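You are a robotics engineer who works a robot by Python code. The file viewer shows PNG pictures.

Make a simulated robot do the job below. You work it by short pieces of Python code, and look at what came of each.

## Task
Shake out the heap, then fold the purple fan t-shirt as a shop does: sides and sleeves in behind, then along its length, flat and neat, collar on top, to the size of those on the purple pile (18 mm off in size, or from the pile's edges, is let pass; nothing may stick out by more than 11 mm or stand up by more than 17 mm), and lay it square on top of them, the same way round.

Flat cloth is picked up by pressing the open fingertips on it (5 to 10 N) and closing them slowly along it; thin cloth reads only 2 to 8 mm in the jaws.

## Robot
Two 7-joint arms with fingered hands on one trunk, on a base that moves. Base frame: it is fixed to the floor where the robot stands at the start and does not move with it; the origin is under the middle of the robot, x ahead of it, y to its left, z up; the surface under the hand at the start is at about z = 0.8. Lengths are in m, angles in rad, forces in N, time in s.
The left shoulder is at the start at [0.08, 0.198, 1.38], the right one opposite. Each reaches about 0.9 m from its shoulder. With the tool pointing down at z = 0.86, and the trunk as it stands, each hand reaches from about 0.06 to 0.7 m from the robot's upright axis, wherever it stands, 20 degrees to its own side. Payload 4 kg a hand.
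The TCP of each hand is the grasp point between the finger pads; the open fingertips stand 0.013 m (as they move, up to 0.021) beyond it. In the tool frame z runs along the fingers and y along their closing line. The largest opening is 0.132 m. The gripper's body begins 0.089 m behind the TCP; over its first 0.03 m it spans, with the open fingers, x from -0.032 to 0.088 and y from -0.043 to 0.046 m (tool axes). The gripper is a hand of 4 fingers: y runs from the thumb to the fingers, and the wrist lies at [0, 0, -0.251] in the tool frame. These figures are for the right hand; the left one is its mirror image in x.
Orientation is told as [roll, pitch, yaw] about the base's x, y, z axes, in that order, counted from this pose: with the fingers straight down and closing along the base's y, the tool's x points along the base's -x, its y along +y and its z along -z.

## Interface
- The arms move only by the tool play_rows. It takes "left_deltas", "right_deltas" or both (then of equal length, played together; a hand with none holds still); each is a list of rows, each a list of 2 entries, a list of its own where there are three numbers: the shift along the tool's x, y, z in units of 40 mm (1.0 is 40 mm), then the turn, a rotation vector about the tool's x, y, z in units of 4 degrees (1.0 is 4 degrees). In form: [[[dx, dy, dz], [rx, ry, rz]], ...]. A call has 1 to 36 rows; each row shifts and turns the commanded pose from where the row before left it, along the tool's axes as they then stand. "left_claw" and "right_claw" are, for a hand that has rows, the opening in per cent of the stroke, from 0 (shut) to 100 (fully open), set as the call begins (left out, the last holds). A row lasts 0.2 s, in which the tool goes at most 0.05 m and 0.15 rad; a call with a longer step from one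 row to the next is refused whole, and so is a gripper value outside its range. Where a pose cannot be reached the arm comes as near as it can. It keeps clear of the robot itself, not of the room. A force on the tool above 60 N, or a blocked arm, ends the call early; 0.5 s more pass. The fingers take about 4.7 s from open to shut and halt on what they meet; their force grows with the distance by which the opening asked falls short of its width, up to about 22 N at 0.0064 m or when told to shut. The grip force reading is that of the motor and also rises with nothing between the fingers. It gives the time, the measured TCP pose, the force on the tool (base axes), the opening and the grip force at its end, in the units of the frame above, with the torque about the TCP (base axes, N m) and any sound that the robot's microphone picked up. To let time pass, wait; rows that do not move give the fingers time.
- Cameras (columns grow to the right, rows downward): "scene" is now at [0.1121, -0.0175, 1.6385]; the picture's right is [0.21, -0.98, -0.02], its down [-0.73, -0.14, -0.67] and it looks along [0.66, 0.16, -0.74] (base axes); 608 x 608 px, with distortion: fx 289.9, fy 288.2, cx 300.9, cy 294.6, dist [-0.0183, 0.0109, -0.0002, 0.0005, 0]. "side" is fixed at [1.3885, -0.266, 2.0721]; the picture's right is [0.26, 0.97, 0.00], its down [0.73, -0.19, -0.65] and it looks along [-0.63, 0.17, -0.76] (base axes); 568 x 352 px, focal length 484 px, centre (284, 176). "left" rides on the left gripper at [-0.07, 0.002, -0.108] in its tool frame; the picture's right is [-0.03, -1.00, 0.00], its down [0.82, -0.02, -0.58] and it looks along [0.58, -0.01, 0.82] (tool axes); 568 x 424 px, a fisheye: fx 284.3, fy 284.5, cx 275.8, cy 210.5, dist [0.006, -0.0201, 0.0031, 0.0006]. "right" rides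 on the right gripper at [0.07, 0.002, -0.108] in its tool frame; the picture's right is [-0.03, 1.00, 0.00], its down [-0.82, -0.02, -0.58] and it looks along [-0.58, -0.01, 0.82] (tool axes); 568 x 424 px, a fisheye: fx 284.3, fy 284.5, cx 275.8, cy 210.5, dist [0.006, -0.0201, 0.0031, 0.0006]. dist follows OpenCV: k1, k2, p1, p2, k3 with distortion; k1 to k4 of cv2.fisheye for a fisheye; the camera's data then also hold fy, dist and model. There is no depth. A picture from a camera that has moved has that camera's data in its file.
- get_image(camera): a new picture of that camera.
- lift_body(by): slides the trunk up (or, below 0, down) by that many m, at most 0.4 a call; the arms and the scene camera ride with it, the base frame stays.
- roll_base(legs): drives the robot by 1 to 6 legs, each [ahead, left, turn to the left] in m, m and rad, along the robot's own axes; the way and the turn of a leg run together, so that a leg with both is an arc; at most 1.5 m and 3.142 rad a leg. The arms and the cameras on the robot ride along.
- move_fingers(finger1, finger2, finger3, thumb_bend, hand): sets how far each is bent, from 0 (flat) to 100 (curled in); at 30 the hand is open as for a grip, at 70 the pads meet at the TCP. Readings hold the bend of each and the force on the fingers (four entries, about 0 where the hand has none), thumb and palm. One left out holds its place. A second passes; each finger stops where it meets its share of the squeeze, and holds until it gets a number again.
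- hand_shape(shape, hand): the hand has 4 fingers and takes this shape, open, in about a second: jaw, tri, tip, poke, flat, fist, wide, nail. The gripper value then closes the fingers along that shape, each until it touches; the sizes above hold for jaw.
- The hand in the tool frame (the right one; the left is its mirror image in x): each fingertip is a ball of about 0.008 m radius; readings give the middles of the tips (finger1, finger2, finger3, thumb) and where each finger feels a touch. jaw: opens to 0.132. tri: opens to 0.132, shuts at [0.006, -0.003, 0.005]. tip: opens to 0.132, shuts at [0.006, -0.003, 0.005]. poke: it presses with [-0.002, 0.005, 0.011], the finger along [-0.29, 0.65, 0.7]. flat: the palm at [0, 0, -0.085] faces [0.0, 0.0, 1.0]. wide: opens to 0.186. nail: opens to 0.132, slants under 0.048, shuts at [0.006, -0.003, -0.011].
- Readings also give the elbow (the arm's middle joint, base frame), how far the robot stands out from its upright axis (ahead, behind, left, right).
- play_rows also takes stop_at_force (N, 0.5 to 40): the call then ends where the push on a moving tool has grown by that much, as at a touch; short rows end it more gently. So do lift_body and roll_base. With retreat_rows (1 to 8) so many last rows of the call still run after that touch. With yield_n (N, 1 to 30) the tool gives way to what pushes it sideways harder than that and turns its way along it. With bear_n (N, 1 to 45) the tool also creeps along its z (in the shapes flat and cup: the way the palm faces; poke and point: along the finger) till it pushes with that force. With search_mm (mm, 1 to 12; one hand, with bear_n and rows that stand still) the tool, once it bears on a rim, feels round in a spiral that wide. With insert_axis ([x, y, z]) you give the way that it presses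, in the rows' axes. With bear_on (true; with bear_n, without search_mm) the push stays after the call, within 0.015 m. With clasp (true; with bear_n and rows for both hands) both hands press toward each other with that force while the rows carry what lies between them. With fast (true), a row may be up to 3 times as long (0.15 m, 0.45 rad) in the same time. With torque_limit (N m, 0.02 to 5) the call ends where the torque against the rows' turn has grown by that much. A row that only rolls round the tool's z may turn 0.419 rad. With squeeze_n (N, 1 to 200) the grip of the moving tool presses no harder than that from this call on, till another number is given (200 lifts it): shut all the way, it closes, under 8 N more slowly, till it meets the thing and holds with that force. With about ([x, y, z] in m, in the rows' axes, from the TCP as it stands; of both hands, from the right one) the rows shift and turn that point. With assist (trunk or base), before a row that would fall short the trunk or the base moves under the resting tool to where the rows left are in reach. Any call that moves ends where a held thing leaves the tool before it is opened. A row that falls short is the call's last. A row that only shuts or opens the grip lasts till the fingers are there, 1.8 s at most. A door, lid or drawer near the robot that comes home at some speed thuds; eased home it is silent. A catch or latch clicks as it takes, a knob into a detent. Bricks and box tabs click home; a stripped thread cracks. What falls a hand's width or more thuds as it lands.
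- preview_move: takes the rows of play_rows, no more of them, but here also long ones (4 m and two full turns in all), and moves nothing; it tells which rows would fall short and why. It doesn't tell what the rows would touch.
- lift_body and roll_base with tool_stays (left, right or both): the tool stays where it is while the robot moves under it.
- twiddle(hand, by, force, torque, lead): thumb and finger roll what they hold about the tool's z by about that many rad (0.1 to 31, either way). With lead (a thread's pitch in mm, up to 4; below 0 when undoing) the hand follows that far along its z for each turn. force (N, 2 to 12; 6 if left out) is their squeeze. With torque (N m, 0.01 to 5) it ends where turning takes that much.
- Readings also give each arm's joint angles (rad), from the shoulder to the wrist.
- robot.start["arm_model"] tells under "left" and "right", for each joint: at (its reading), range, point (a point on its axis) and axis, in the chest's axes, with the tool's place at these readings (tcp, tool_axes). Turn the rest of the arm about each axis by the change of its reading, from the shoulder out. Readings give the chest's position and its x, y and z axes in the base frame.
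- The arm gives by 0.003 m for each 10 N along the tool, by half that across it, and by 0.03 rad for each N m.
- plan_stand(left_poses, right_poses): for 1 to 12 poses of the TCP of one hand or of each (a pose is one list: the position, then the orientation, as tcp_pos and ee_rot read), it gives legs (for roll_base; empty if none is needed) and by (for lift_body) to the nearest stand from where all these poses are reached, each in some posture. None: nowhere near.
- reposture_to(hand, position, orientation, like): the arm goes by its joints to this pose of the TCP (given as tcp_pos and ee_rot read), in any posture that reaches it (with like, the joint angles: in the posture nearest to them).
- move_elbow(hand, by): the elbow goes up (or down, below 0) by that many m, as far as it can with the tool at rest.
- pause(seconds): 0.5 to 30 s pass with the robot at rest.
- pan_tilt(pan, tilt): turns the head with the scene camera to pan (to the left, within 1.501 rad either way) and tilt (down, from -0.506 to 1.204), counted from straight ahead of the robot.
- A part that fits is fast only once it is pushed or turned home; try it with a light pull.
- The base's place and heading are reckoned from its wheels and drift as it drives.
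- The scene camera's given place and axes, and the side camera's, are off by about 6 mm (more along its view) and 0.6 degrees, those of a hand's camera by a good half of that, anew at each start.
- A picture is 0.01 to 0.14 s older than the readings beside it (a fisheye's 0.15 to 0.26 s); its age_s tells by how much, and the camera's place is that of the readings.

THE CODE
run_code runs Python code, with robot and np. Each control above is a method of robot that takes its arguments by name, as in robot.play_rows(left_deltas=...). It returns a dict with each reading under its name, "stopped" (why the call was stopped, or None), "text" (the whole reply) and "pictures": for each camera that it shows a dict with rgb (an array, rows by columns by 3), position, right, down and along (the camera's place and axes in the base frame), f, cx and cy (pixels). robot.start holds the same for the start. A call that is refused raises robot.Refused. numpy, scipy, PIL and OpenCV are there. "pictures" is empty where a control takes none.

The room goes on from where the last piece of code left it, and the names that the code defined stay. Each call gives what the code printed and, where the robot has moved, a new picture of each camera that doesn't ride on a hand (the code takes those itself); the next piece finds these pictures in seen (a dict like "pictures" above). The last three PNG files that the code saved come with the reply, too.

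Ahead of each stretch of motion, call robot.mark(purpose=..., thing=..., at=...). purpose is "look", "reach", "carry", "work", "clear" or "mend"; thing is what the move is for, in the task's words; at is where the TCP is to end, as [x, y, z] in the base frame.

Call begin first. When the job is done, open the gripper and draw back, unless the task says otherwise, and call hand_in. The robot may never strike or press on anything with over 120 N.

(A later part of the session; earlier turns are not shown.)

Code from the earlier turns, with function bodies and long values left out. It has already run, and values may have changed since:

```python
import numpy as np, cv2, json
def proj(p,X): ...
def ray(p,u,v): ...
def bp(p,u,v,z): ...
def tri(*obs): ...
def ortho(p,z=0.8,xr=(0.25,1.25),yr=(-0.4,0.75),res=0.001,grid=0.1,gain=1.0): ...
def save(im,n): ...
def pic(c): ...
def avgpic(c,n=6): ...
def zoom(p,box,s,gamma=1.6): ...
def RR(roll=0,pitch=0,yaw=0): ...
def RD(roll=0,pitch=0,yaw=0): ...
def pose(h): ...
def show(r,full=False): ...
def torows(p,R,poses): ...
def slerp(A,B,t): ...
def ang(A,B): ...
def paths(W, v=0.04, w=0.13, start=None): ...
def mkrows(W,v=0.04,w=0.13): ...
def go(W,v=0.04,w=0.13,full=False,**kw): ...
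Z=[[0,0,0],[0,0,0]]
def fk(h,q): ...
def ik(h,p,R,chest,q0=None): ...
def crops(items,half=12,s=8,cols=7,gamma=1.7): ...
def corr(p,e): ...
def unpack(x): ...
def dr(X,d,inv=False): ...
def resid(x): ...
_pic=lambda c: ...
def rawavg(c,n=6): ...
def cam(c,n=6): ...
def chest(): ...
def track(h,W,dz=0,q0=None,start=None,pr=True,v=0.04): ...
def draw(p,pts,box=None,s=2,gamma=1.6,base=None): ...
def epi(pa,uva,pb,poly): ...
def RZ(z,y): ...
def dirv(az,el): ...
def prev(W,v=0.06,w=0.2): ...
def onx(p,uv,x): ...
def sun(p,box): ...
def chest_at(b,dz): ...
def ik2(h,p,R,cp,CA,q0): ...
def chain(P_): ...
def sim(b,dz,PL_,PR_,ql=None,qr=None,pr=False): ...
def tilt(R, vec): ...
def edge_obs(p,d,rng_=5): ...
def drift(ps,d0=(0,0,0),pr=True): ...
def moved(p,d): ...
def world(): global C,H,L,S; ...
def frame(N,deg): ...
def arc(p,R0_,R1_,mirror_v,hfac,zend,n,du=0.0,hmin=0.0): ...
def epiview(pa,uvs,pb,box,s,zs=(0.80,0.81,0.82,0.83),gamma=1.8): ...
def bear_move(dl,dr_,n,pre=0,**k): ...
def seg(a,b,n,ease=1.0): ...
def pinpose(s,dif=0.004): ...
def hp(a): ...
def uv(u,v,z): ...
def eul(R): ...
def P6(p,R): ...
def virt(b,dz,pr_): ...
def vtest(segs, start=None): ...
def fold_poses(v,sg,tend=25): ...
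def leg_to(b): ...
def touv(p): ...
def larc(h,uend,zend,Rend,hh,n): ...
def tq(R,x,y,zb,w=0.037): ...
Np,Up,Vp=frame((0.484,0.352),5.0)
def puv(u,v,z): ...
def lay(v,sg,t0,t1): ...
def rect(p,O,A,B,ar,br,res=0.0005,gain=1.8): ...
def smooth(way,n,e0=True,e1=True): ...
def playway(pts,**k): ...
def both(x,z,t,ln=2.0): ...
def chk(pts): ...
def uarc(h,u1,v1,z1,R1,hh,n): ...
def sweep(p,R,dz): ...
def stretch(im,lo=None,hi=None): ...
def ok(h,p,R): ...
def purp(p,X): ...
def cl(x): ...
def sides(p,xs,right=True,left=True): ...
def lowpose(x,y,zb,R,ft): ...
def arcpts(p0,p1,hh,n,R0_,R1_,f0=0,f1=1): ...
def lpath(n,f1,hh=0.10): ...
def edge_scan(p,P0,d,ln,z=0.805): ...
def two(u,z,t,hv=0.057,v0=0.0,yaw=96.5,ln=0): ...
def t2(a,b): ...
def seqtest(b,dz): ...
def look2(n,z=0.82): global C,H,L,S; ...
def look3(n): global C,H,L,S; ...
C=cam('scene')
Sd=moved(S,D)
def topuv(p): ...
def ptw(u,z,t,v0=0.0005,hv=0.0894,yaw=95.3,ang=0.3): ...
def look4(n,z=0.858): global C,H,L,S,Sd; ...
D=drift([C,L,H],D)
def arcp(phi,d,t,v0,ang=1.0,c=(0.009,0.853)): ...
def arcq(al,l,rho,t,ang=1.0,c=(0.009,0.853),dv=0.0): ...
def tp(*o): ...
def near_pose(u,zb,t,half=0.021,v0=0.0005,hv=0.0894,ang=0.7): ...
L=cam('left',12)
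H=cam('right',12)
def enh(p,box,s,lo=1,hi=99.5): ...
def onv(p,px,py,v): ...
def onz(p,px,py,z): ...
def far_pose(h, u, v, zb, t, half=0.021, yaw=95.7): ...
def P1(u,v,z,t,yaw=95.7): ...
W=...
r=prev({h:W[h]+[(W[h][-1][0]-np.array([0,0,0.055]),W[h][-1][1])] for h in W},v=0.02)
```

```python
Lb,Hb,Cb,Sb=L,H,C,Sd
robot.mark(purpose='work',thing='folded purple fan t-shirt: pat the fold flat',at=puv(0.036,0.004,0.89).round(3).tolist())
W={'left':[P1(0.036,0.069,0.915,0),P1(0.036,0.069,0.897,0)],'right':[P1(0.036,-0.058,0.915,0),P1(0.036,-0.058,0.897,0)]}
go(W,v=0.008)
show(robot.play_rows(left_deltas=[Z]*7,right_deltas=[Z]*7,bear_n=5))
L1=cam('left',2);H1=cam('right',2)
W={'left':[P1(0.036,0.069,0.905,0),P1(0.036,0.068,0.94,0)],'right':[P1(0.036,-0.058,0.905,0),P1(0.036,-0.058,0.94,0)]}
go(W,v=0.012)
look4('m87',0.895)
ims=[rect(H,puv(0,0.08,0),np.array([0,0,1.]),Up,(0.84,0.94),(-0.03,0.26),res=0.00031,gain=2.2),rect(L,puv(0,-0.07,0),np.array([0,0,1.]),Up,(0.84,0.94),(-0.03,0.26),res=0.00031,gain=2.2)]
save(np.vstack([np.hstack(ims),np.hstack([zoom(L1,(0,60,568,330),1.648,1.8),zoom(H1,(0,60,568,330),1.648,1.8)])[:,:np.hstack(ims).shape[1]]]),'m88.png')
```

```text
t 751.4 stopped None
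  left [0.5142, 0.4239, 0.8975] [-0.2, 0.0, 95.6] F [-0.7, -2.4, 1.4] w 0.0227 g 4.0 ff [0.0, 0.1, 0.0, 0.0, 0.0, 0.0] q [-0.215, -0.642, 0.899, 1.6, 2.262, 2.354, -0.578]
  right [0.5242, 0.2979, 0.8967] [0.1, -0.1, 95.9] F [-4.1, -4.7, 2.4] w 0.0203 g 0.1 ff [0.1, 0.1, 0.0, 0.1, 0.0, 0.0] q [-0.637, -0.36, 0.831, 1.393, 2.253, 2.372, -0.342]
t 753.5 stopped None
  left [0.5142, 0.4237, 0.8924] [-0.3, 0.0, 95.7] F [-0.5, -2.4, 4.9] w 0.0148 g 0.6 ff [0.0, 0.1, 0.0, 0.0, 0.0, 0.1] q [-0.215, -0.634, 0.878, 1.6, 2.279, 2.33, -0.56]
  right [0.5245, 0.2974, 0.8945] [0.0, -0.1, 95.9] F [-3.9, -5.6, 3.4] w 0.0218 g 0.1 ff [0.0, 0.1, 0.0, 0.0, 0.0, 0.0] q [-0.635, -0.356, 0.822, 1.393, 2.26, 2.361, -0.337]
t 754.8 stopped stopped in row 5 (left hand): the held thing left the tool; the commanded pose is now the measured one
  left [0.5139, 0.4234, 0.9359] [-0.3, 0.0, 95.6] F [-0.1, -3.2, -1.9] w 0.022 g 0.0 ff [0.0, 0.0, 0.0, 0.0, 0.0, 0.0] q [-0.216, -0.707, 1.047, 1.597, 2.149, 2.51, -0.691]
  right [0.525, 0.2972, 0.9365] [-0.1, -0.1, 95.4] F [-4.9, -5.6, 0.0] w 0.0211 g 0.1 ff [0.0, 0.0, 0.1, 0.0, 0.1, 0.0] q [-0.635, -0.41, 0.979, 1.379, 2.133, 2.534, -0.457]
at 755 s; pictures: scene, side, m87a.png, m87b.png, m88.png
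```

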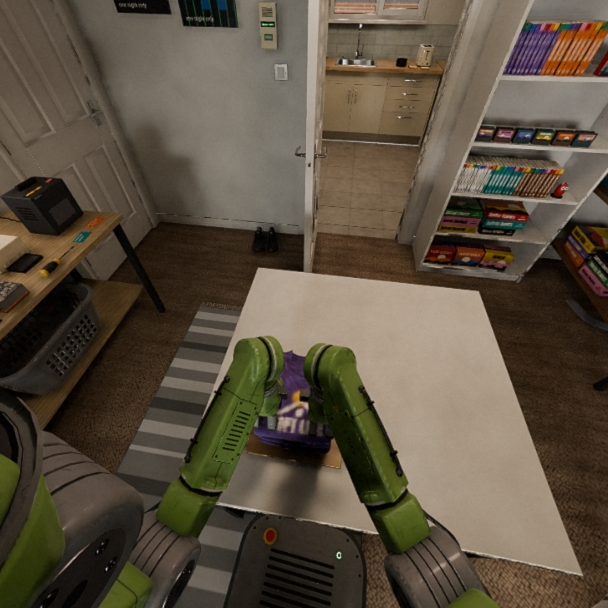

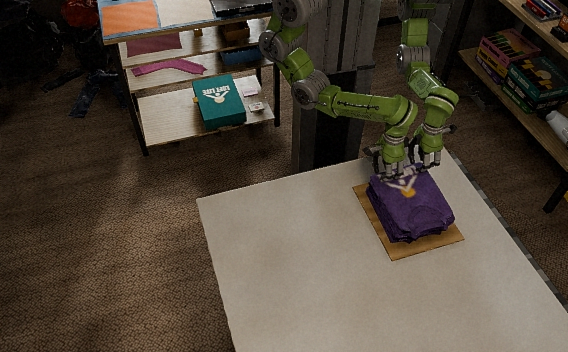

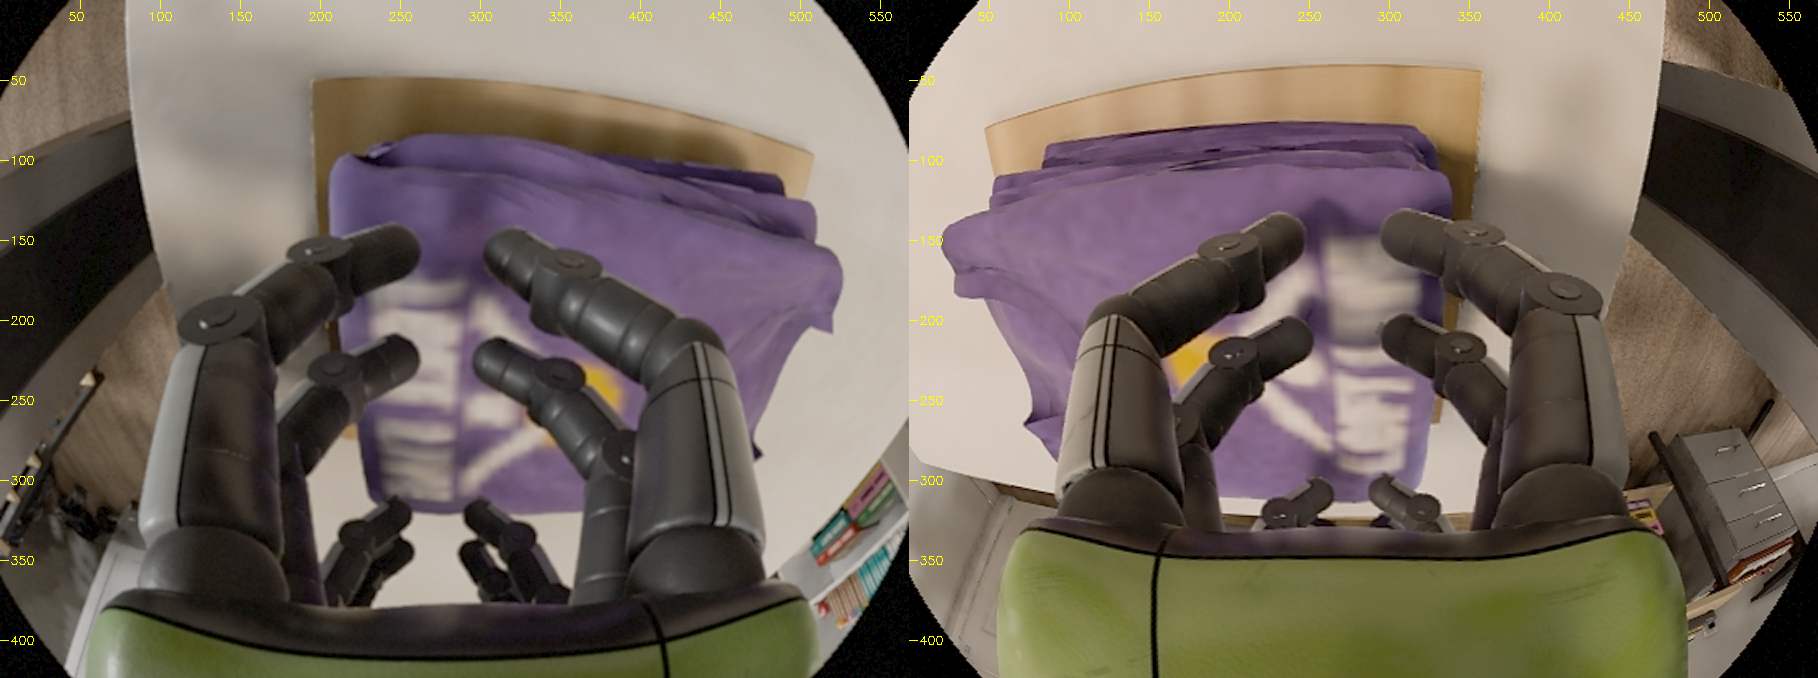

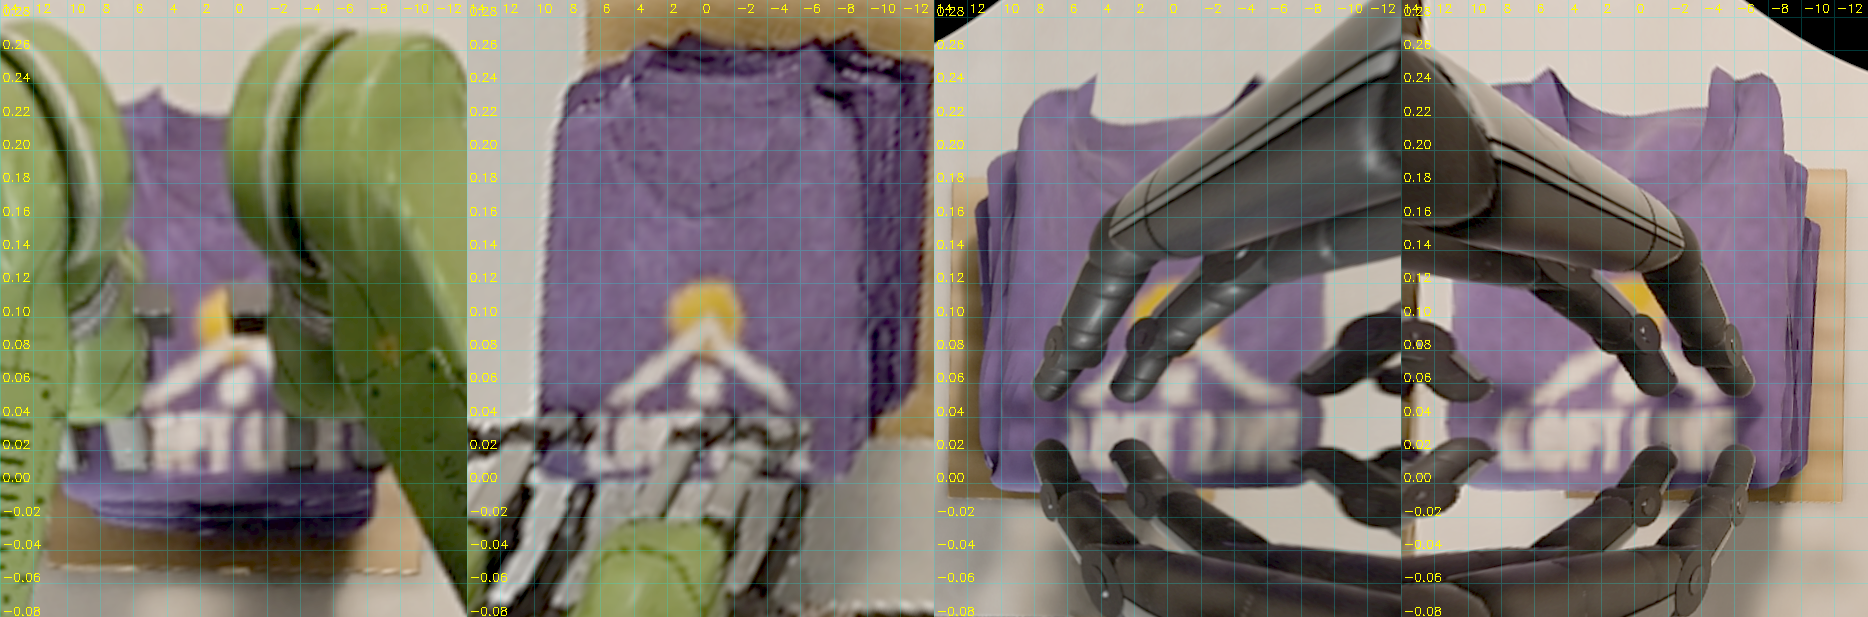

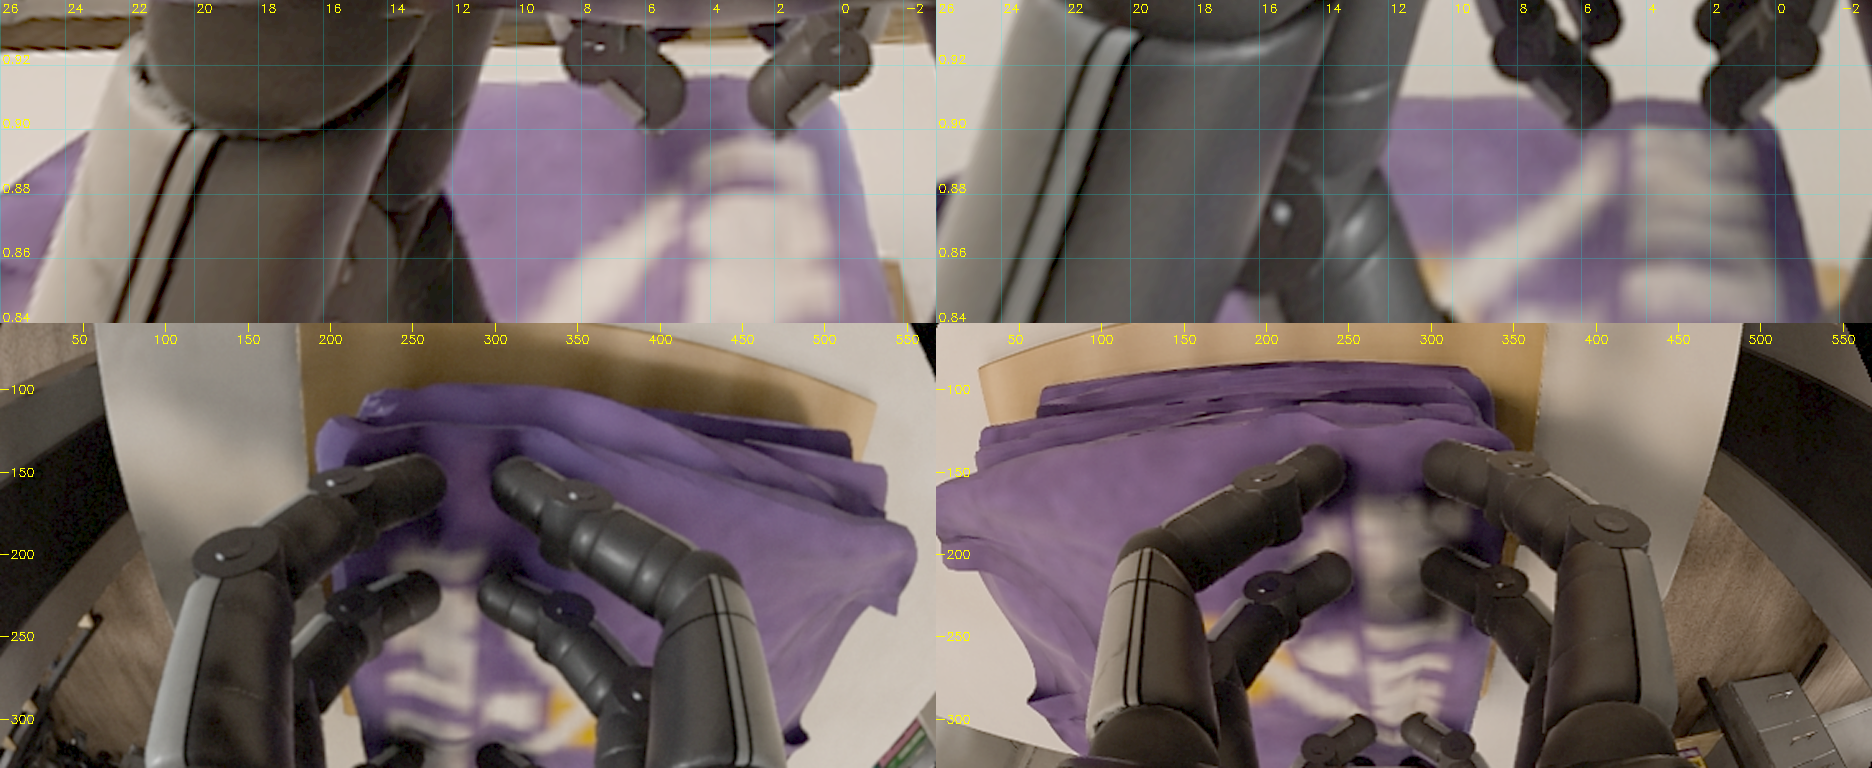

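```python
L=cam('left',8);H=cam('right',8);S=cam('side',8);Sd=moved(S,D);C=cam('scene')
save(np.hstack([zoom(Sb,(355,160,465,250),8.5,2.3),zoom(Sd,(355,160,465,250),8.5,2.3)]),'m89.png')
save(np.vstack([np.hstack([zoom(Lb,(380,90,540,300),3,2.2),zoom(Hb,(30,80,190,290),3,2.2)]),np.hstack([zoom(L,(380,90,540,300),3,2.2),zoom(H,(30,80,190,290),3,2.2)])]),'m90.png')
```

```text
at 755 s; pictures: m89.png, m90.png
```

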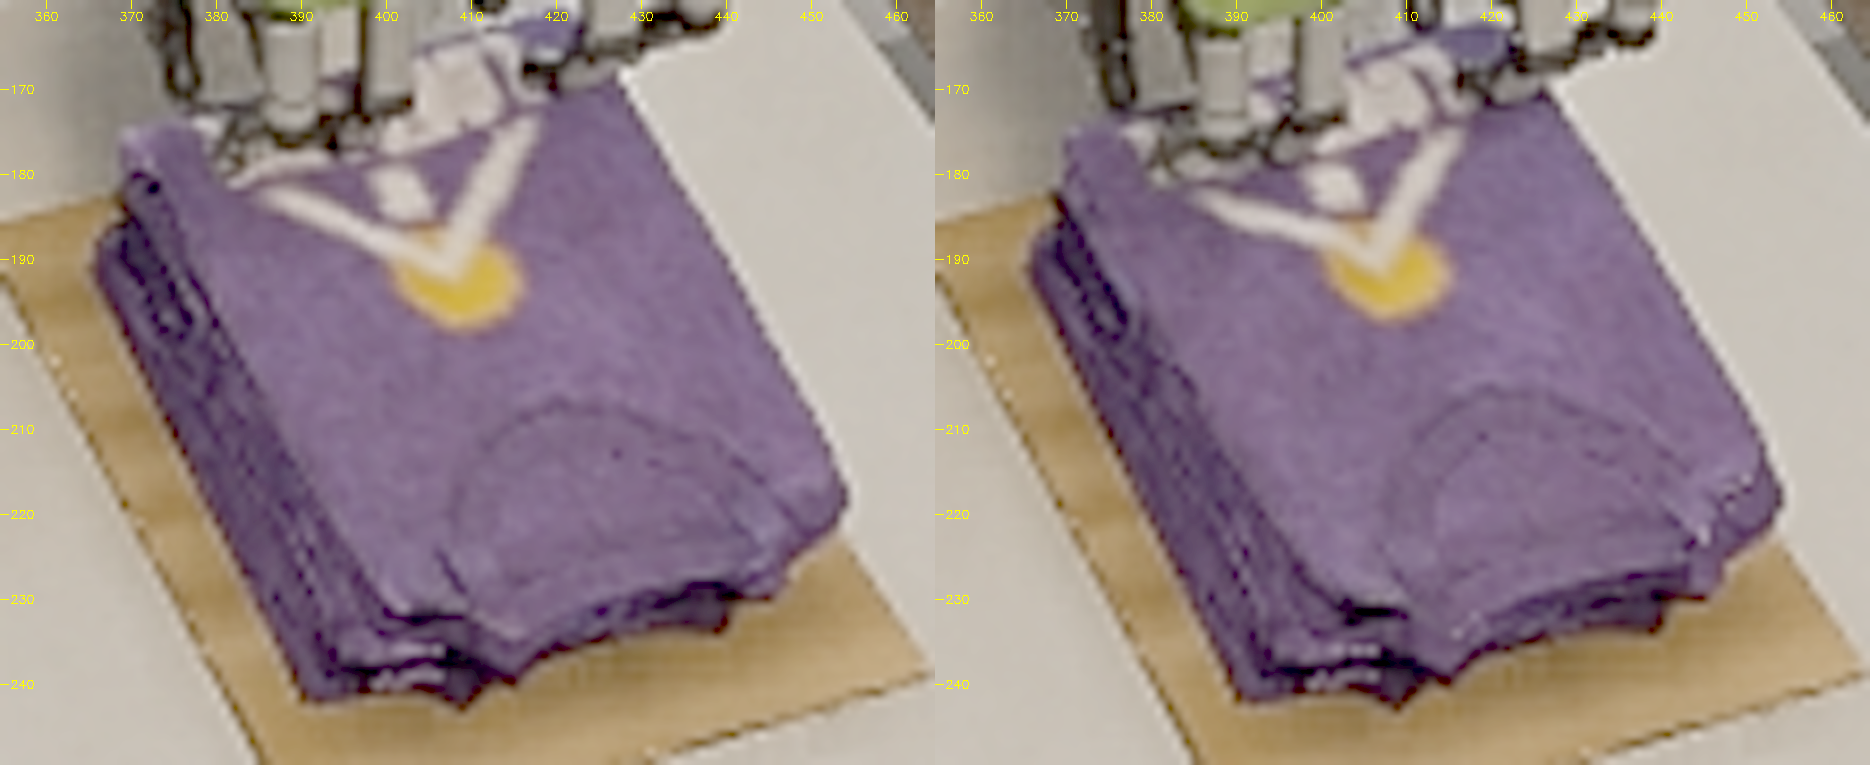

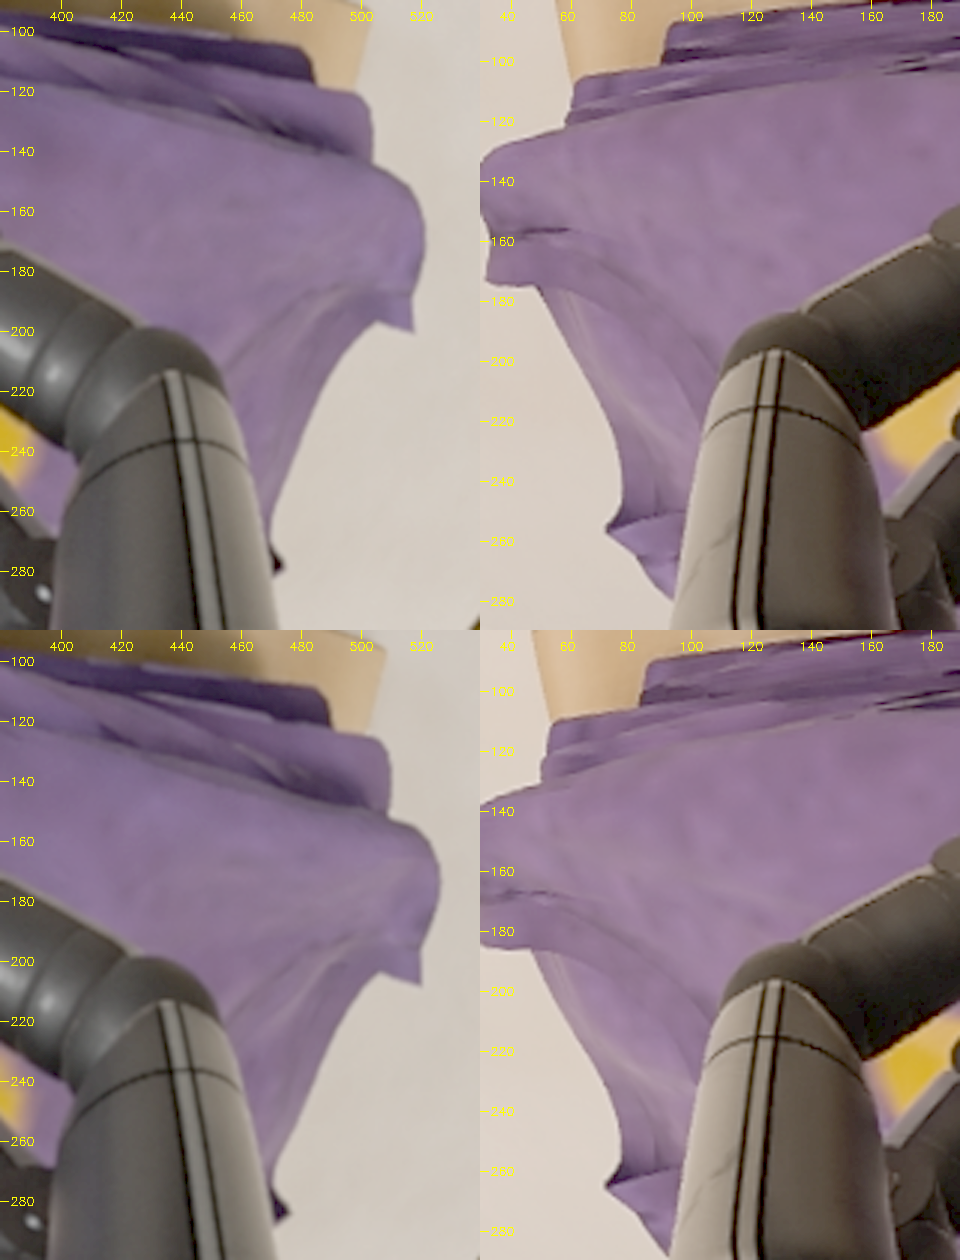

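```python
print('before L neck',tp((Lb,517.5,201),(Hb,71,256),(Sb,445,226)),'R neck',tp((Lb,474,279),(Hb,31,173),(Sb,415.5,234.5)))
print('after  L neck',tp((L,520,208),(H,71,265),(Sd,445,223)),'R neck',tp((L,476,286),(H,27,183),(Sd,416,234)))
save(np.hstack([zoom(L,(190,70,420,330),4,2.0),zoom(H,(150,70,380,330),4,2.0)]),'m91.png')
save(zoom(C,(240,340,355,470),8,2.3),'m92.png')
```

```text
before L neck (array([0.2483, 0.0439]), np.float64(0.889), array([0.0005, 0.0019, 0.0017])) R neck (array([ 0.2477, -0.0549]), np.float64(0.8899), array([0.0016, 0.0022, 0.001 ]))
after  L neck (array([0.2432, 0.0443]), np.float64(0.8974), array([0.0008, 0.0021, 0.0016])) R neck (array([ 0.2477, -0.0538]), np.float64(0.8956), array([0.0022, 0.0041, 0.003 ]))
at 755 s; pictures: m91.png, m92.png
```

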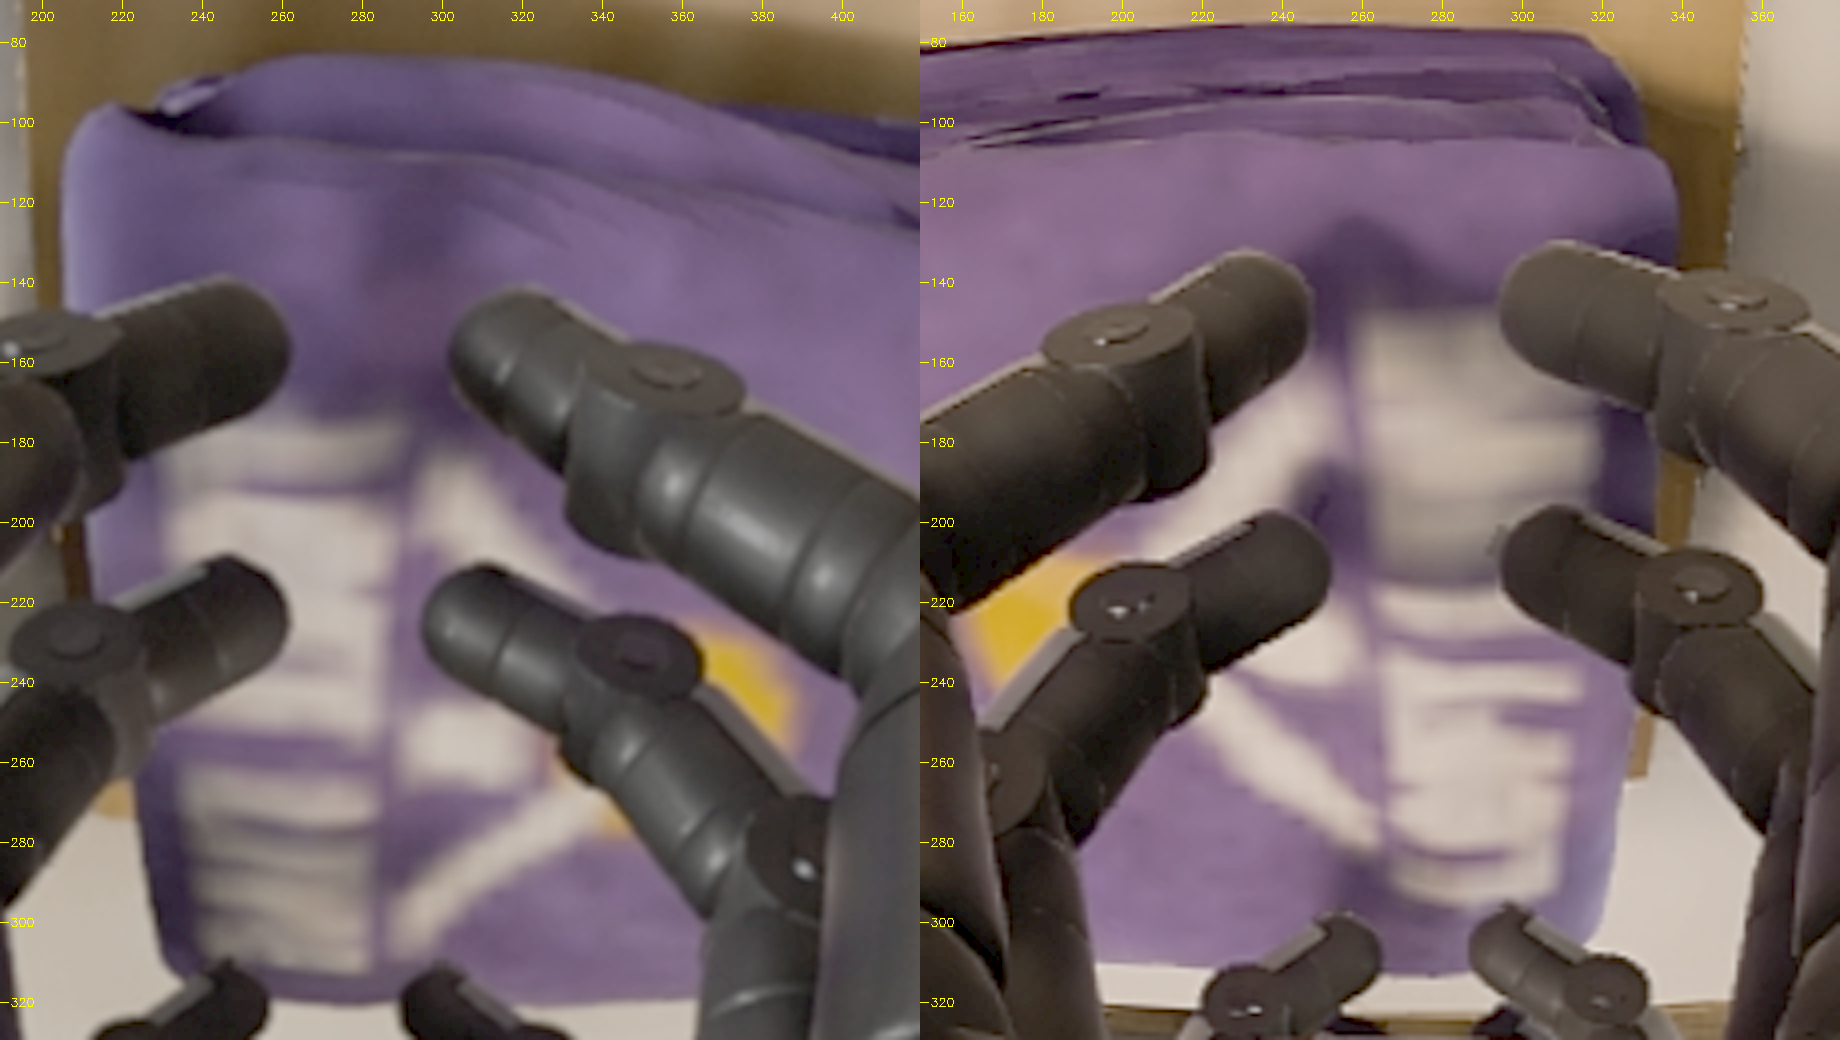

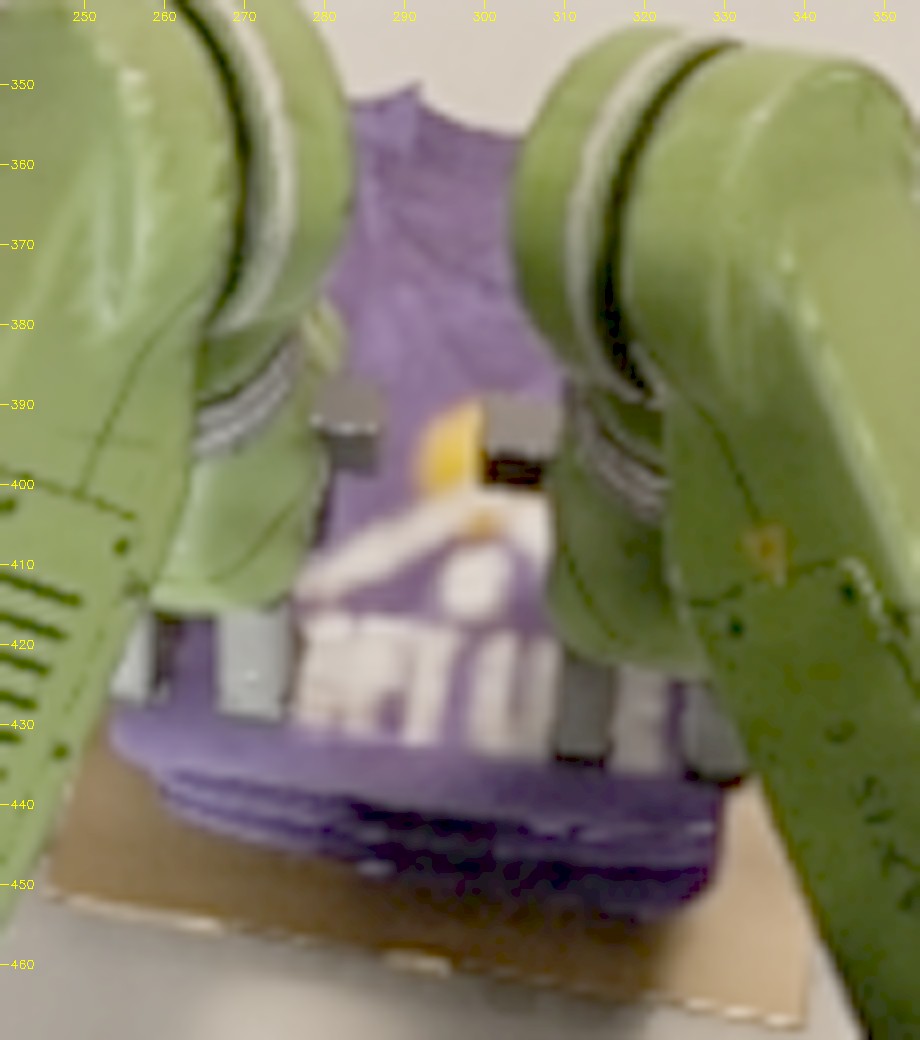

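```python
print('E top right',tp((L,281,313),(H,258,147)))
print('E bottom right',tp((L,240,310),(H,318,149)))
print('L top left',tp((L,290,175),(H,266,292)))
print('L bottom left',tp((L,230,177),(H,309,292)))
print('right roof end',tp((L,288,306),(H,250,166),(Sd,385,182)))
print('left roof end',tp((L,299,184),(H,262,281),(Sd,416,174.5)))
print('square',tp((L,305,256),(C,299,412.5),(Sd,401.5,181.7)))
print('sun far',tp((L,390,250),(H,157,226),(Sd,410,197)))
for v in (0.09,0.097): print(v,[onv(H,px,py,v) for px,py in ((315,306),(295,312),(270,313),(230,311),(195,310))])
for v in (-0.076,-0.083): print(v,[onv(L,px,py,v) for px,py in ((235,314),(260,319),(290,320),(330,320),(360,319))])
```

```text
E top right (array([ 0.0442, -0.0656]), np.float64(0.9042), array([0.0008, 0.0008]))
E bottom right (array([ 0.0096, -0.0635]), np.float64(0.9036), array([0.0009, 0.0009]))
L top left (array([0.0443, 0.0645]), np.float64(0.9043), array([0.0016, 0.0016]))
L bottom left (array([0.0096, 0.0636]), np.float64(0.9062), array([0.0002, 0.0002]))
right roof end (array([ 0.0495, -0.0556]), np.float64(0.9037), array([0.0009, 0.0022, 0.002 ]))
left roof end (array([0.049 , 0.0551]), np.float64(0.8979), array([0.0004, 0.0015, 0.0016]))
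square (array([ 0.0584, -0.003 ]), np.float64(0.8954), array([0.0017, 0.0015, 0.0016]))
sun far (array([ 0.1244, -0.0038]), np.float64(0.8943), array([0.0024, 0.003 , 0.0035]))
0.09 [(0.0019, np.float64(0.9029)), (0.0207, np.float64(0.9087)), (0.0434, np.float64(0.9093)), (0.0802, np.float64(0.9073)), (0.1138, np.float64(0.9076))]
0.097 [(0.0008, np.float64(0.898)), (0.0203, np.float64(0.9041)), (0.0437, np.float64(0.9047)), (0.0817, np.float64(0.9026)), (0.1164, np.float64(0.9029))]
-0.076 [(0.0031, np.float64(0.8998)), (0.0255, np.float64(0.9041)), (0.0517, np.float64(0.9046)), (0.0873, np.float64(0.9053)), (0.1153, np.float64(0.9057))]
-0.083 [(0.0021, np.float64(0.8951)), (0.0252, np.float64(0.8996)), (0.0523, np.float64(0.9001)), (0.0891, np.float64(0.9008)), (0.1181, np.float64(0.9013))]
at 755 s; pictures: none, as the robot has not moved
```

```python
print(topuv(L['position']),L['position'][2],topuv(H['position']),H['position'][2])
print('left lower tube z .882',[onz(L,px,py,0.882).tolist() for px,py in ((240,89),(262,83.5),(300,83.5),(335,86),(370,96),(400,107),(440,122))])
print('left upper edge z .897',[onz(L,px,py,0.897).tolist() for px,py in ((218,96),(245,104),(300,108),(335,112),(370,118),(400,123),(440,133),(480,145),(505,152))])
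print('right lower z .88',[onz(H,px,py,0.88).tolist() for px,py in ((315,97),(280,94),(240,94),(200,97),(165,104))])
print('right upper z .895',[onz(H,px,py,0.895).tolist() for px,py in ((328,106),(300,104),(260,104),(230,103),(180,106),(120,116),(80,126),(45,133))])
ims=[rect(L,puv(0,0,z),Up,Vp,(-0.03,0.27),(0.04,0.14),res=0.0003,gain=2.0) for z in (0.862,0.882,0.897)]+[rect(H,puv(0,0,z),Up,Vp,(-0.03,0.27),(-0.13,-0.04),res=0.0003,gain=2.0) for z in (0.862,0.88,0.895)]
save(np.hstack(ims),'m93.png')
```

```text
(0.03225706066368163, 0.13799386812233938) 1.0421710388191265 (0.03425231702618204, -0.12951685313718972) 1.0542361043202517
left lower tube z .882 [[0.0135, 0.1072], [0.0258, 0.1104], [0.0468, 0.1112], [0.0666, 0.1112], [0.0881, 0.1075], [0.1085, 0.1033], [0.1398, 0.0978]]
left upper edge z .897 [[0.0038, 0.1065], [0.0178, 0.102], [0.0462, 0.1006], [0.0649, 0.0997], [0.0847, 0.0981], [0.1032, 0.0973], [0.1317, 0.0948], [0.167, 0.0916], [0.1941, 0.0902]]
right lower z .88 [[0.0101, -0.0889], [0.0316, -0.0908], [0.0561, -0.0918], [0.0815, -0.0917], [0.1056, -0.0896]]
right upper z .895 [[0.0045, -0.0871], [0.0206, -0.0881], [0.0432, -0.0886], [0.0603, -0.09], [0.0902, -0.0908], [0.1321, -0.0896], [0.1669, -0.0879], [0.2045, -0.0887]]
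at 755 s; pictures: m93.png
```

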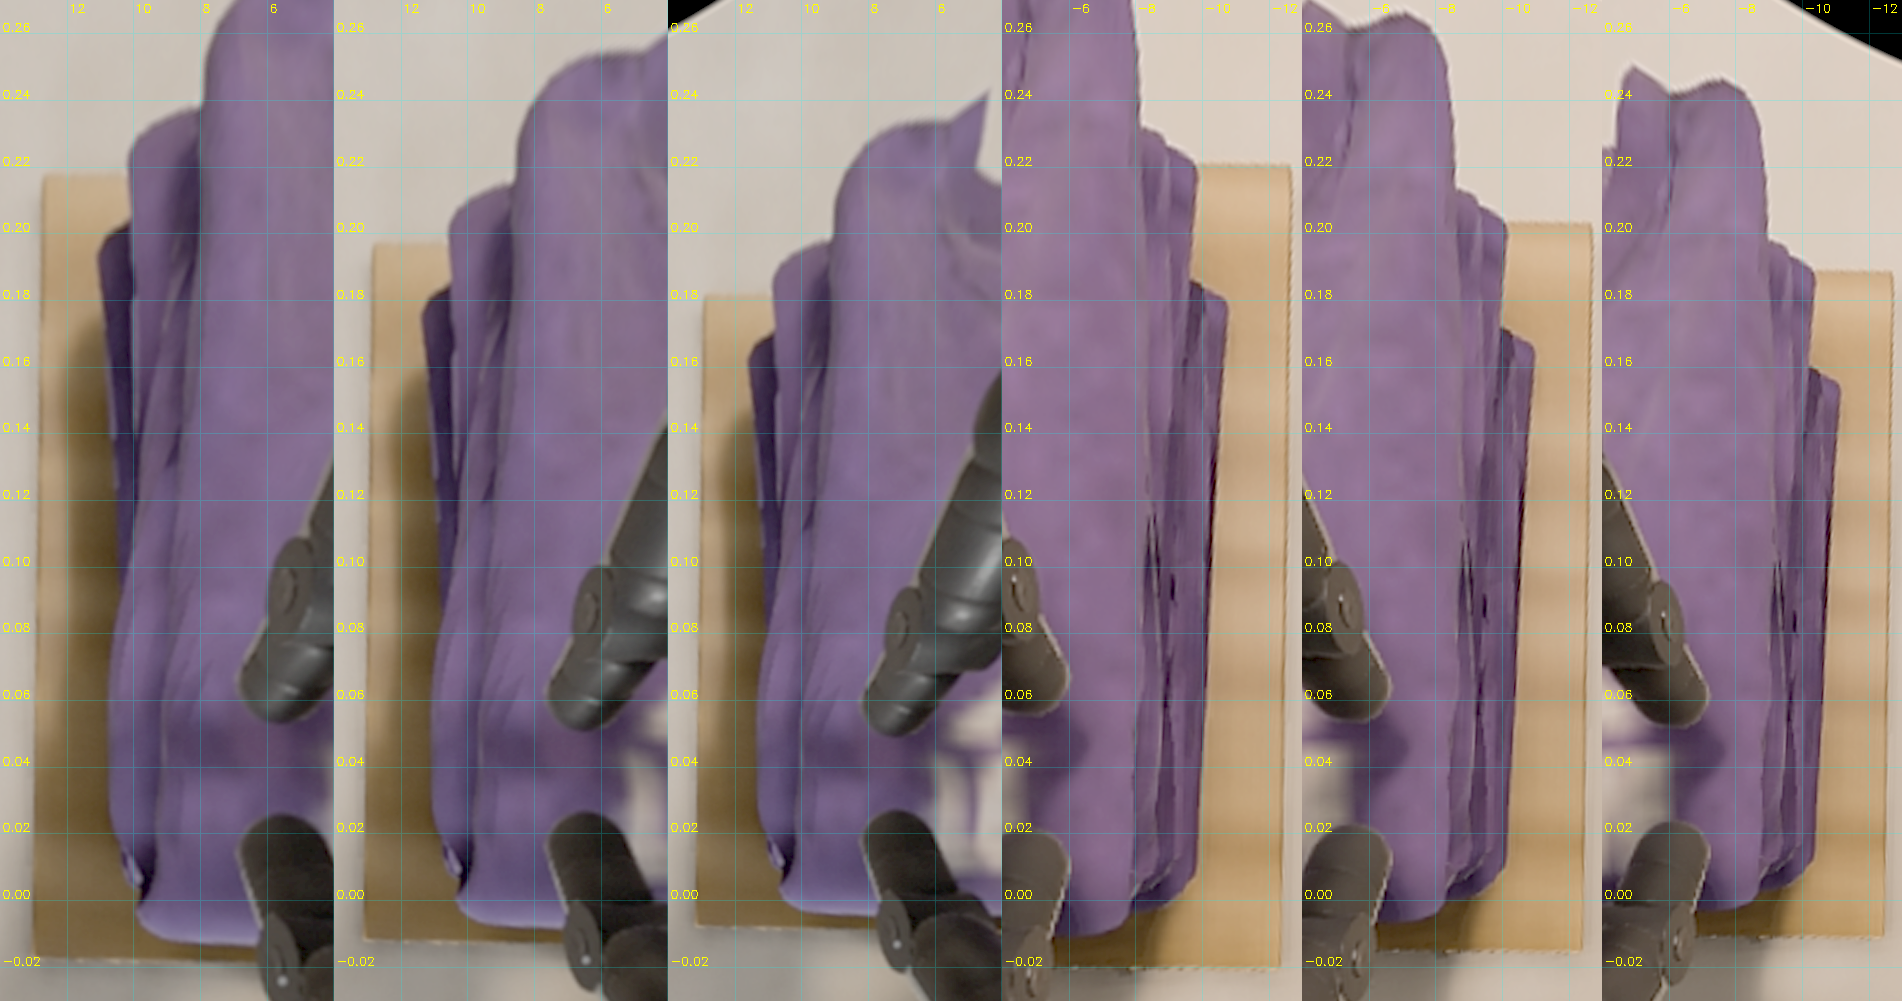

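```python
robot.mark(purpose='reach',thing='folded purple fan t-shirt: side edges near the fold',at=puv(0.05,0.142,0.883).round(3).tolist())
W={'left':[P1(0.043,0.11,0.938,0),P1(0.05,0.14,0.922,0),P1(0.05,0.1425,0.883,0)],'right':[P1(0.043,-0.095,0.938,0),P1(0.05,-0.122,0.922,0),P1(0.05,-0.123,0.886,0)]}
r=prev(W,v=0.012)
if 'every row' in r['text']:
    go(W,v=0.012,left_claw=18,right_claw=18)
    look4('m94',0.882)
    ims=[rect(L,puv(0,0.10,0),np.array([0,0,1.]),Up,(0.80,0.93),(-0.03,0.26),res=0.00031,gain=2.2),rect(H,puv(0,-0.089,0),np.array([0,0,1.]),Up,(0.80,0.93),(-0.03,0.26),res=0.00031,gain=2.2)]
    save(np.hstack(ims),'m95.png')
    Lq,Hq,Cq,Sq=L,H,C,Sd
```

```text
11 rows: ['every row is in reach']
t 757.9 stopped None
  left [0.5217, 0.4981, 0.8826] [-0.1, 0.0, 95.6] F [0.4, -2.9, -0.5] w 0.0254 g 0.0 ff [0.0, 0.0, 0.2, 0.1, 0.1, 0.0] q [0.052, -0.639, 0.894, 1.555, 2.318, 2.272, -0.789]
  right [0.5442, 0.2345, 0.8858] [0.1, -0.1, 95.4] F [-3.7, -5.8, 0.4] w 0.0236 g 0.1 ff [0.1, 0.0, 0.0, 0.0, 0.0, 0.0] q [-0.45, -0.424, 0.834, 1.426, 2.288, 2.321, -0.485]
at 758 s; pictures: scene, side, m94a.png, m94b.png, m95.png
```

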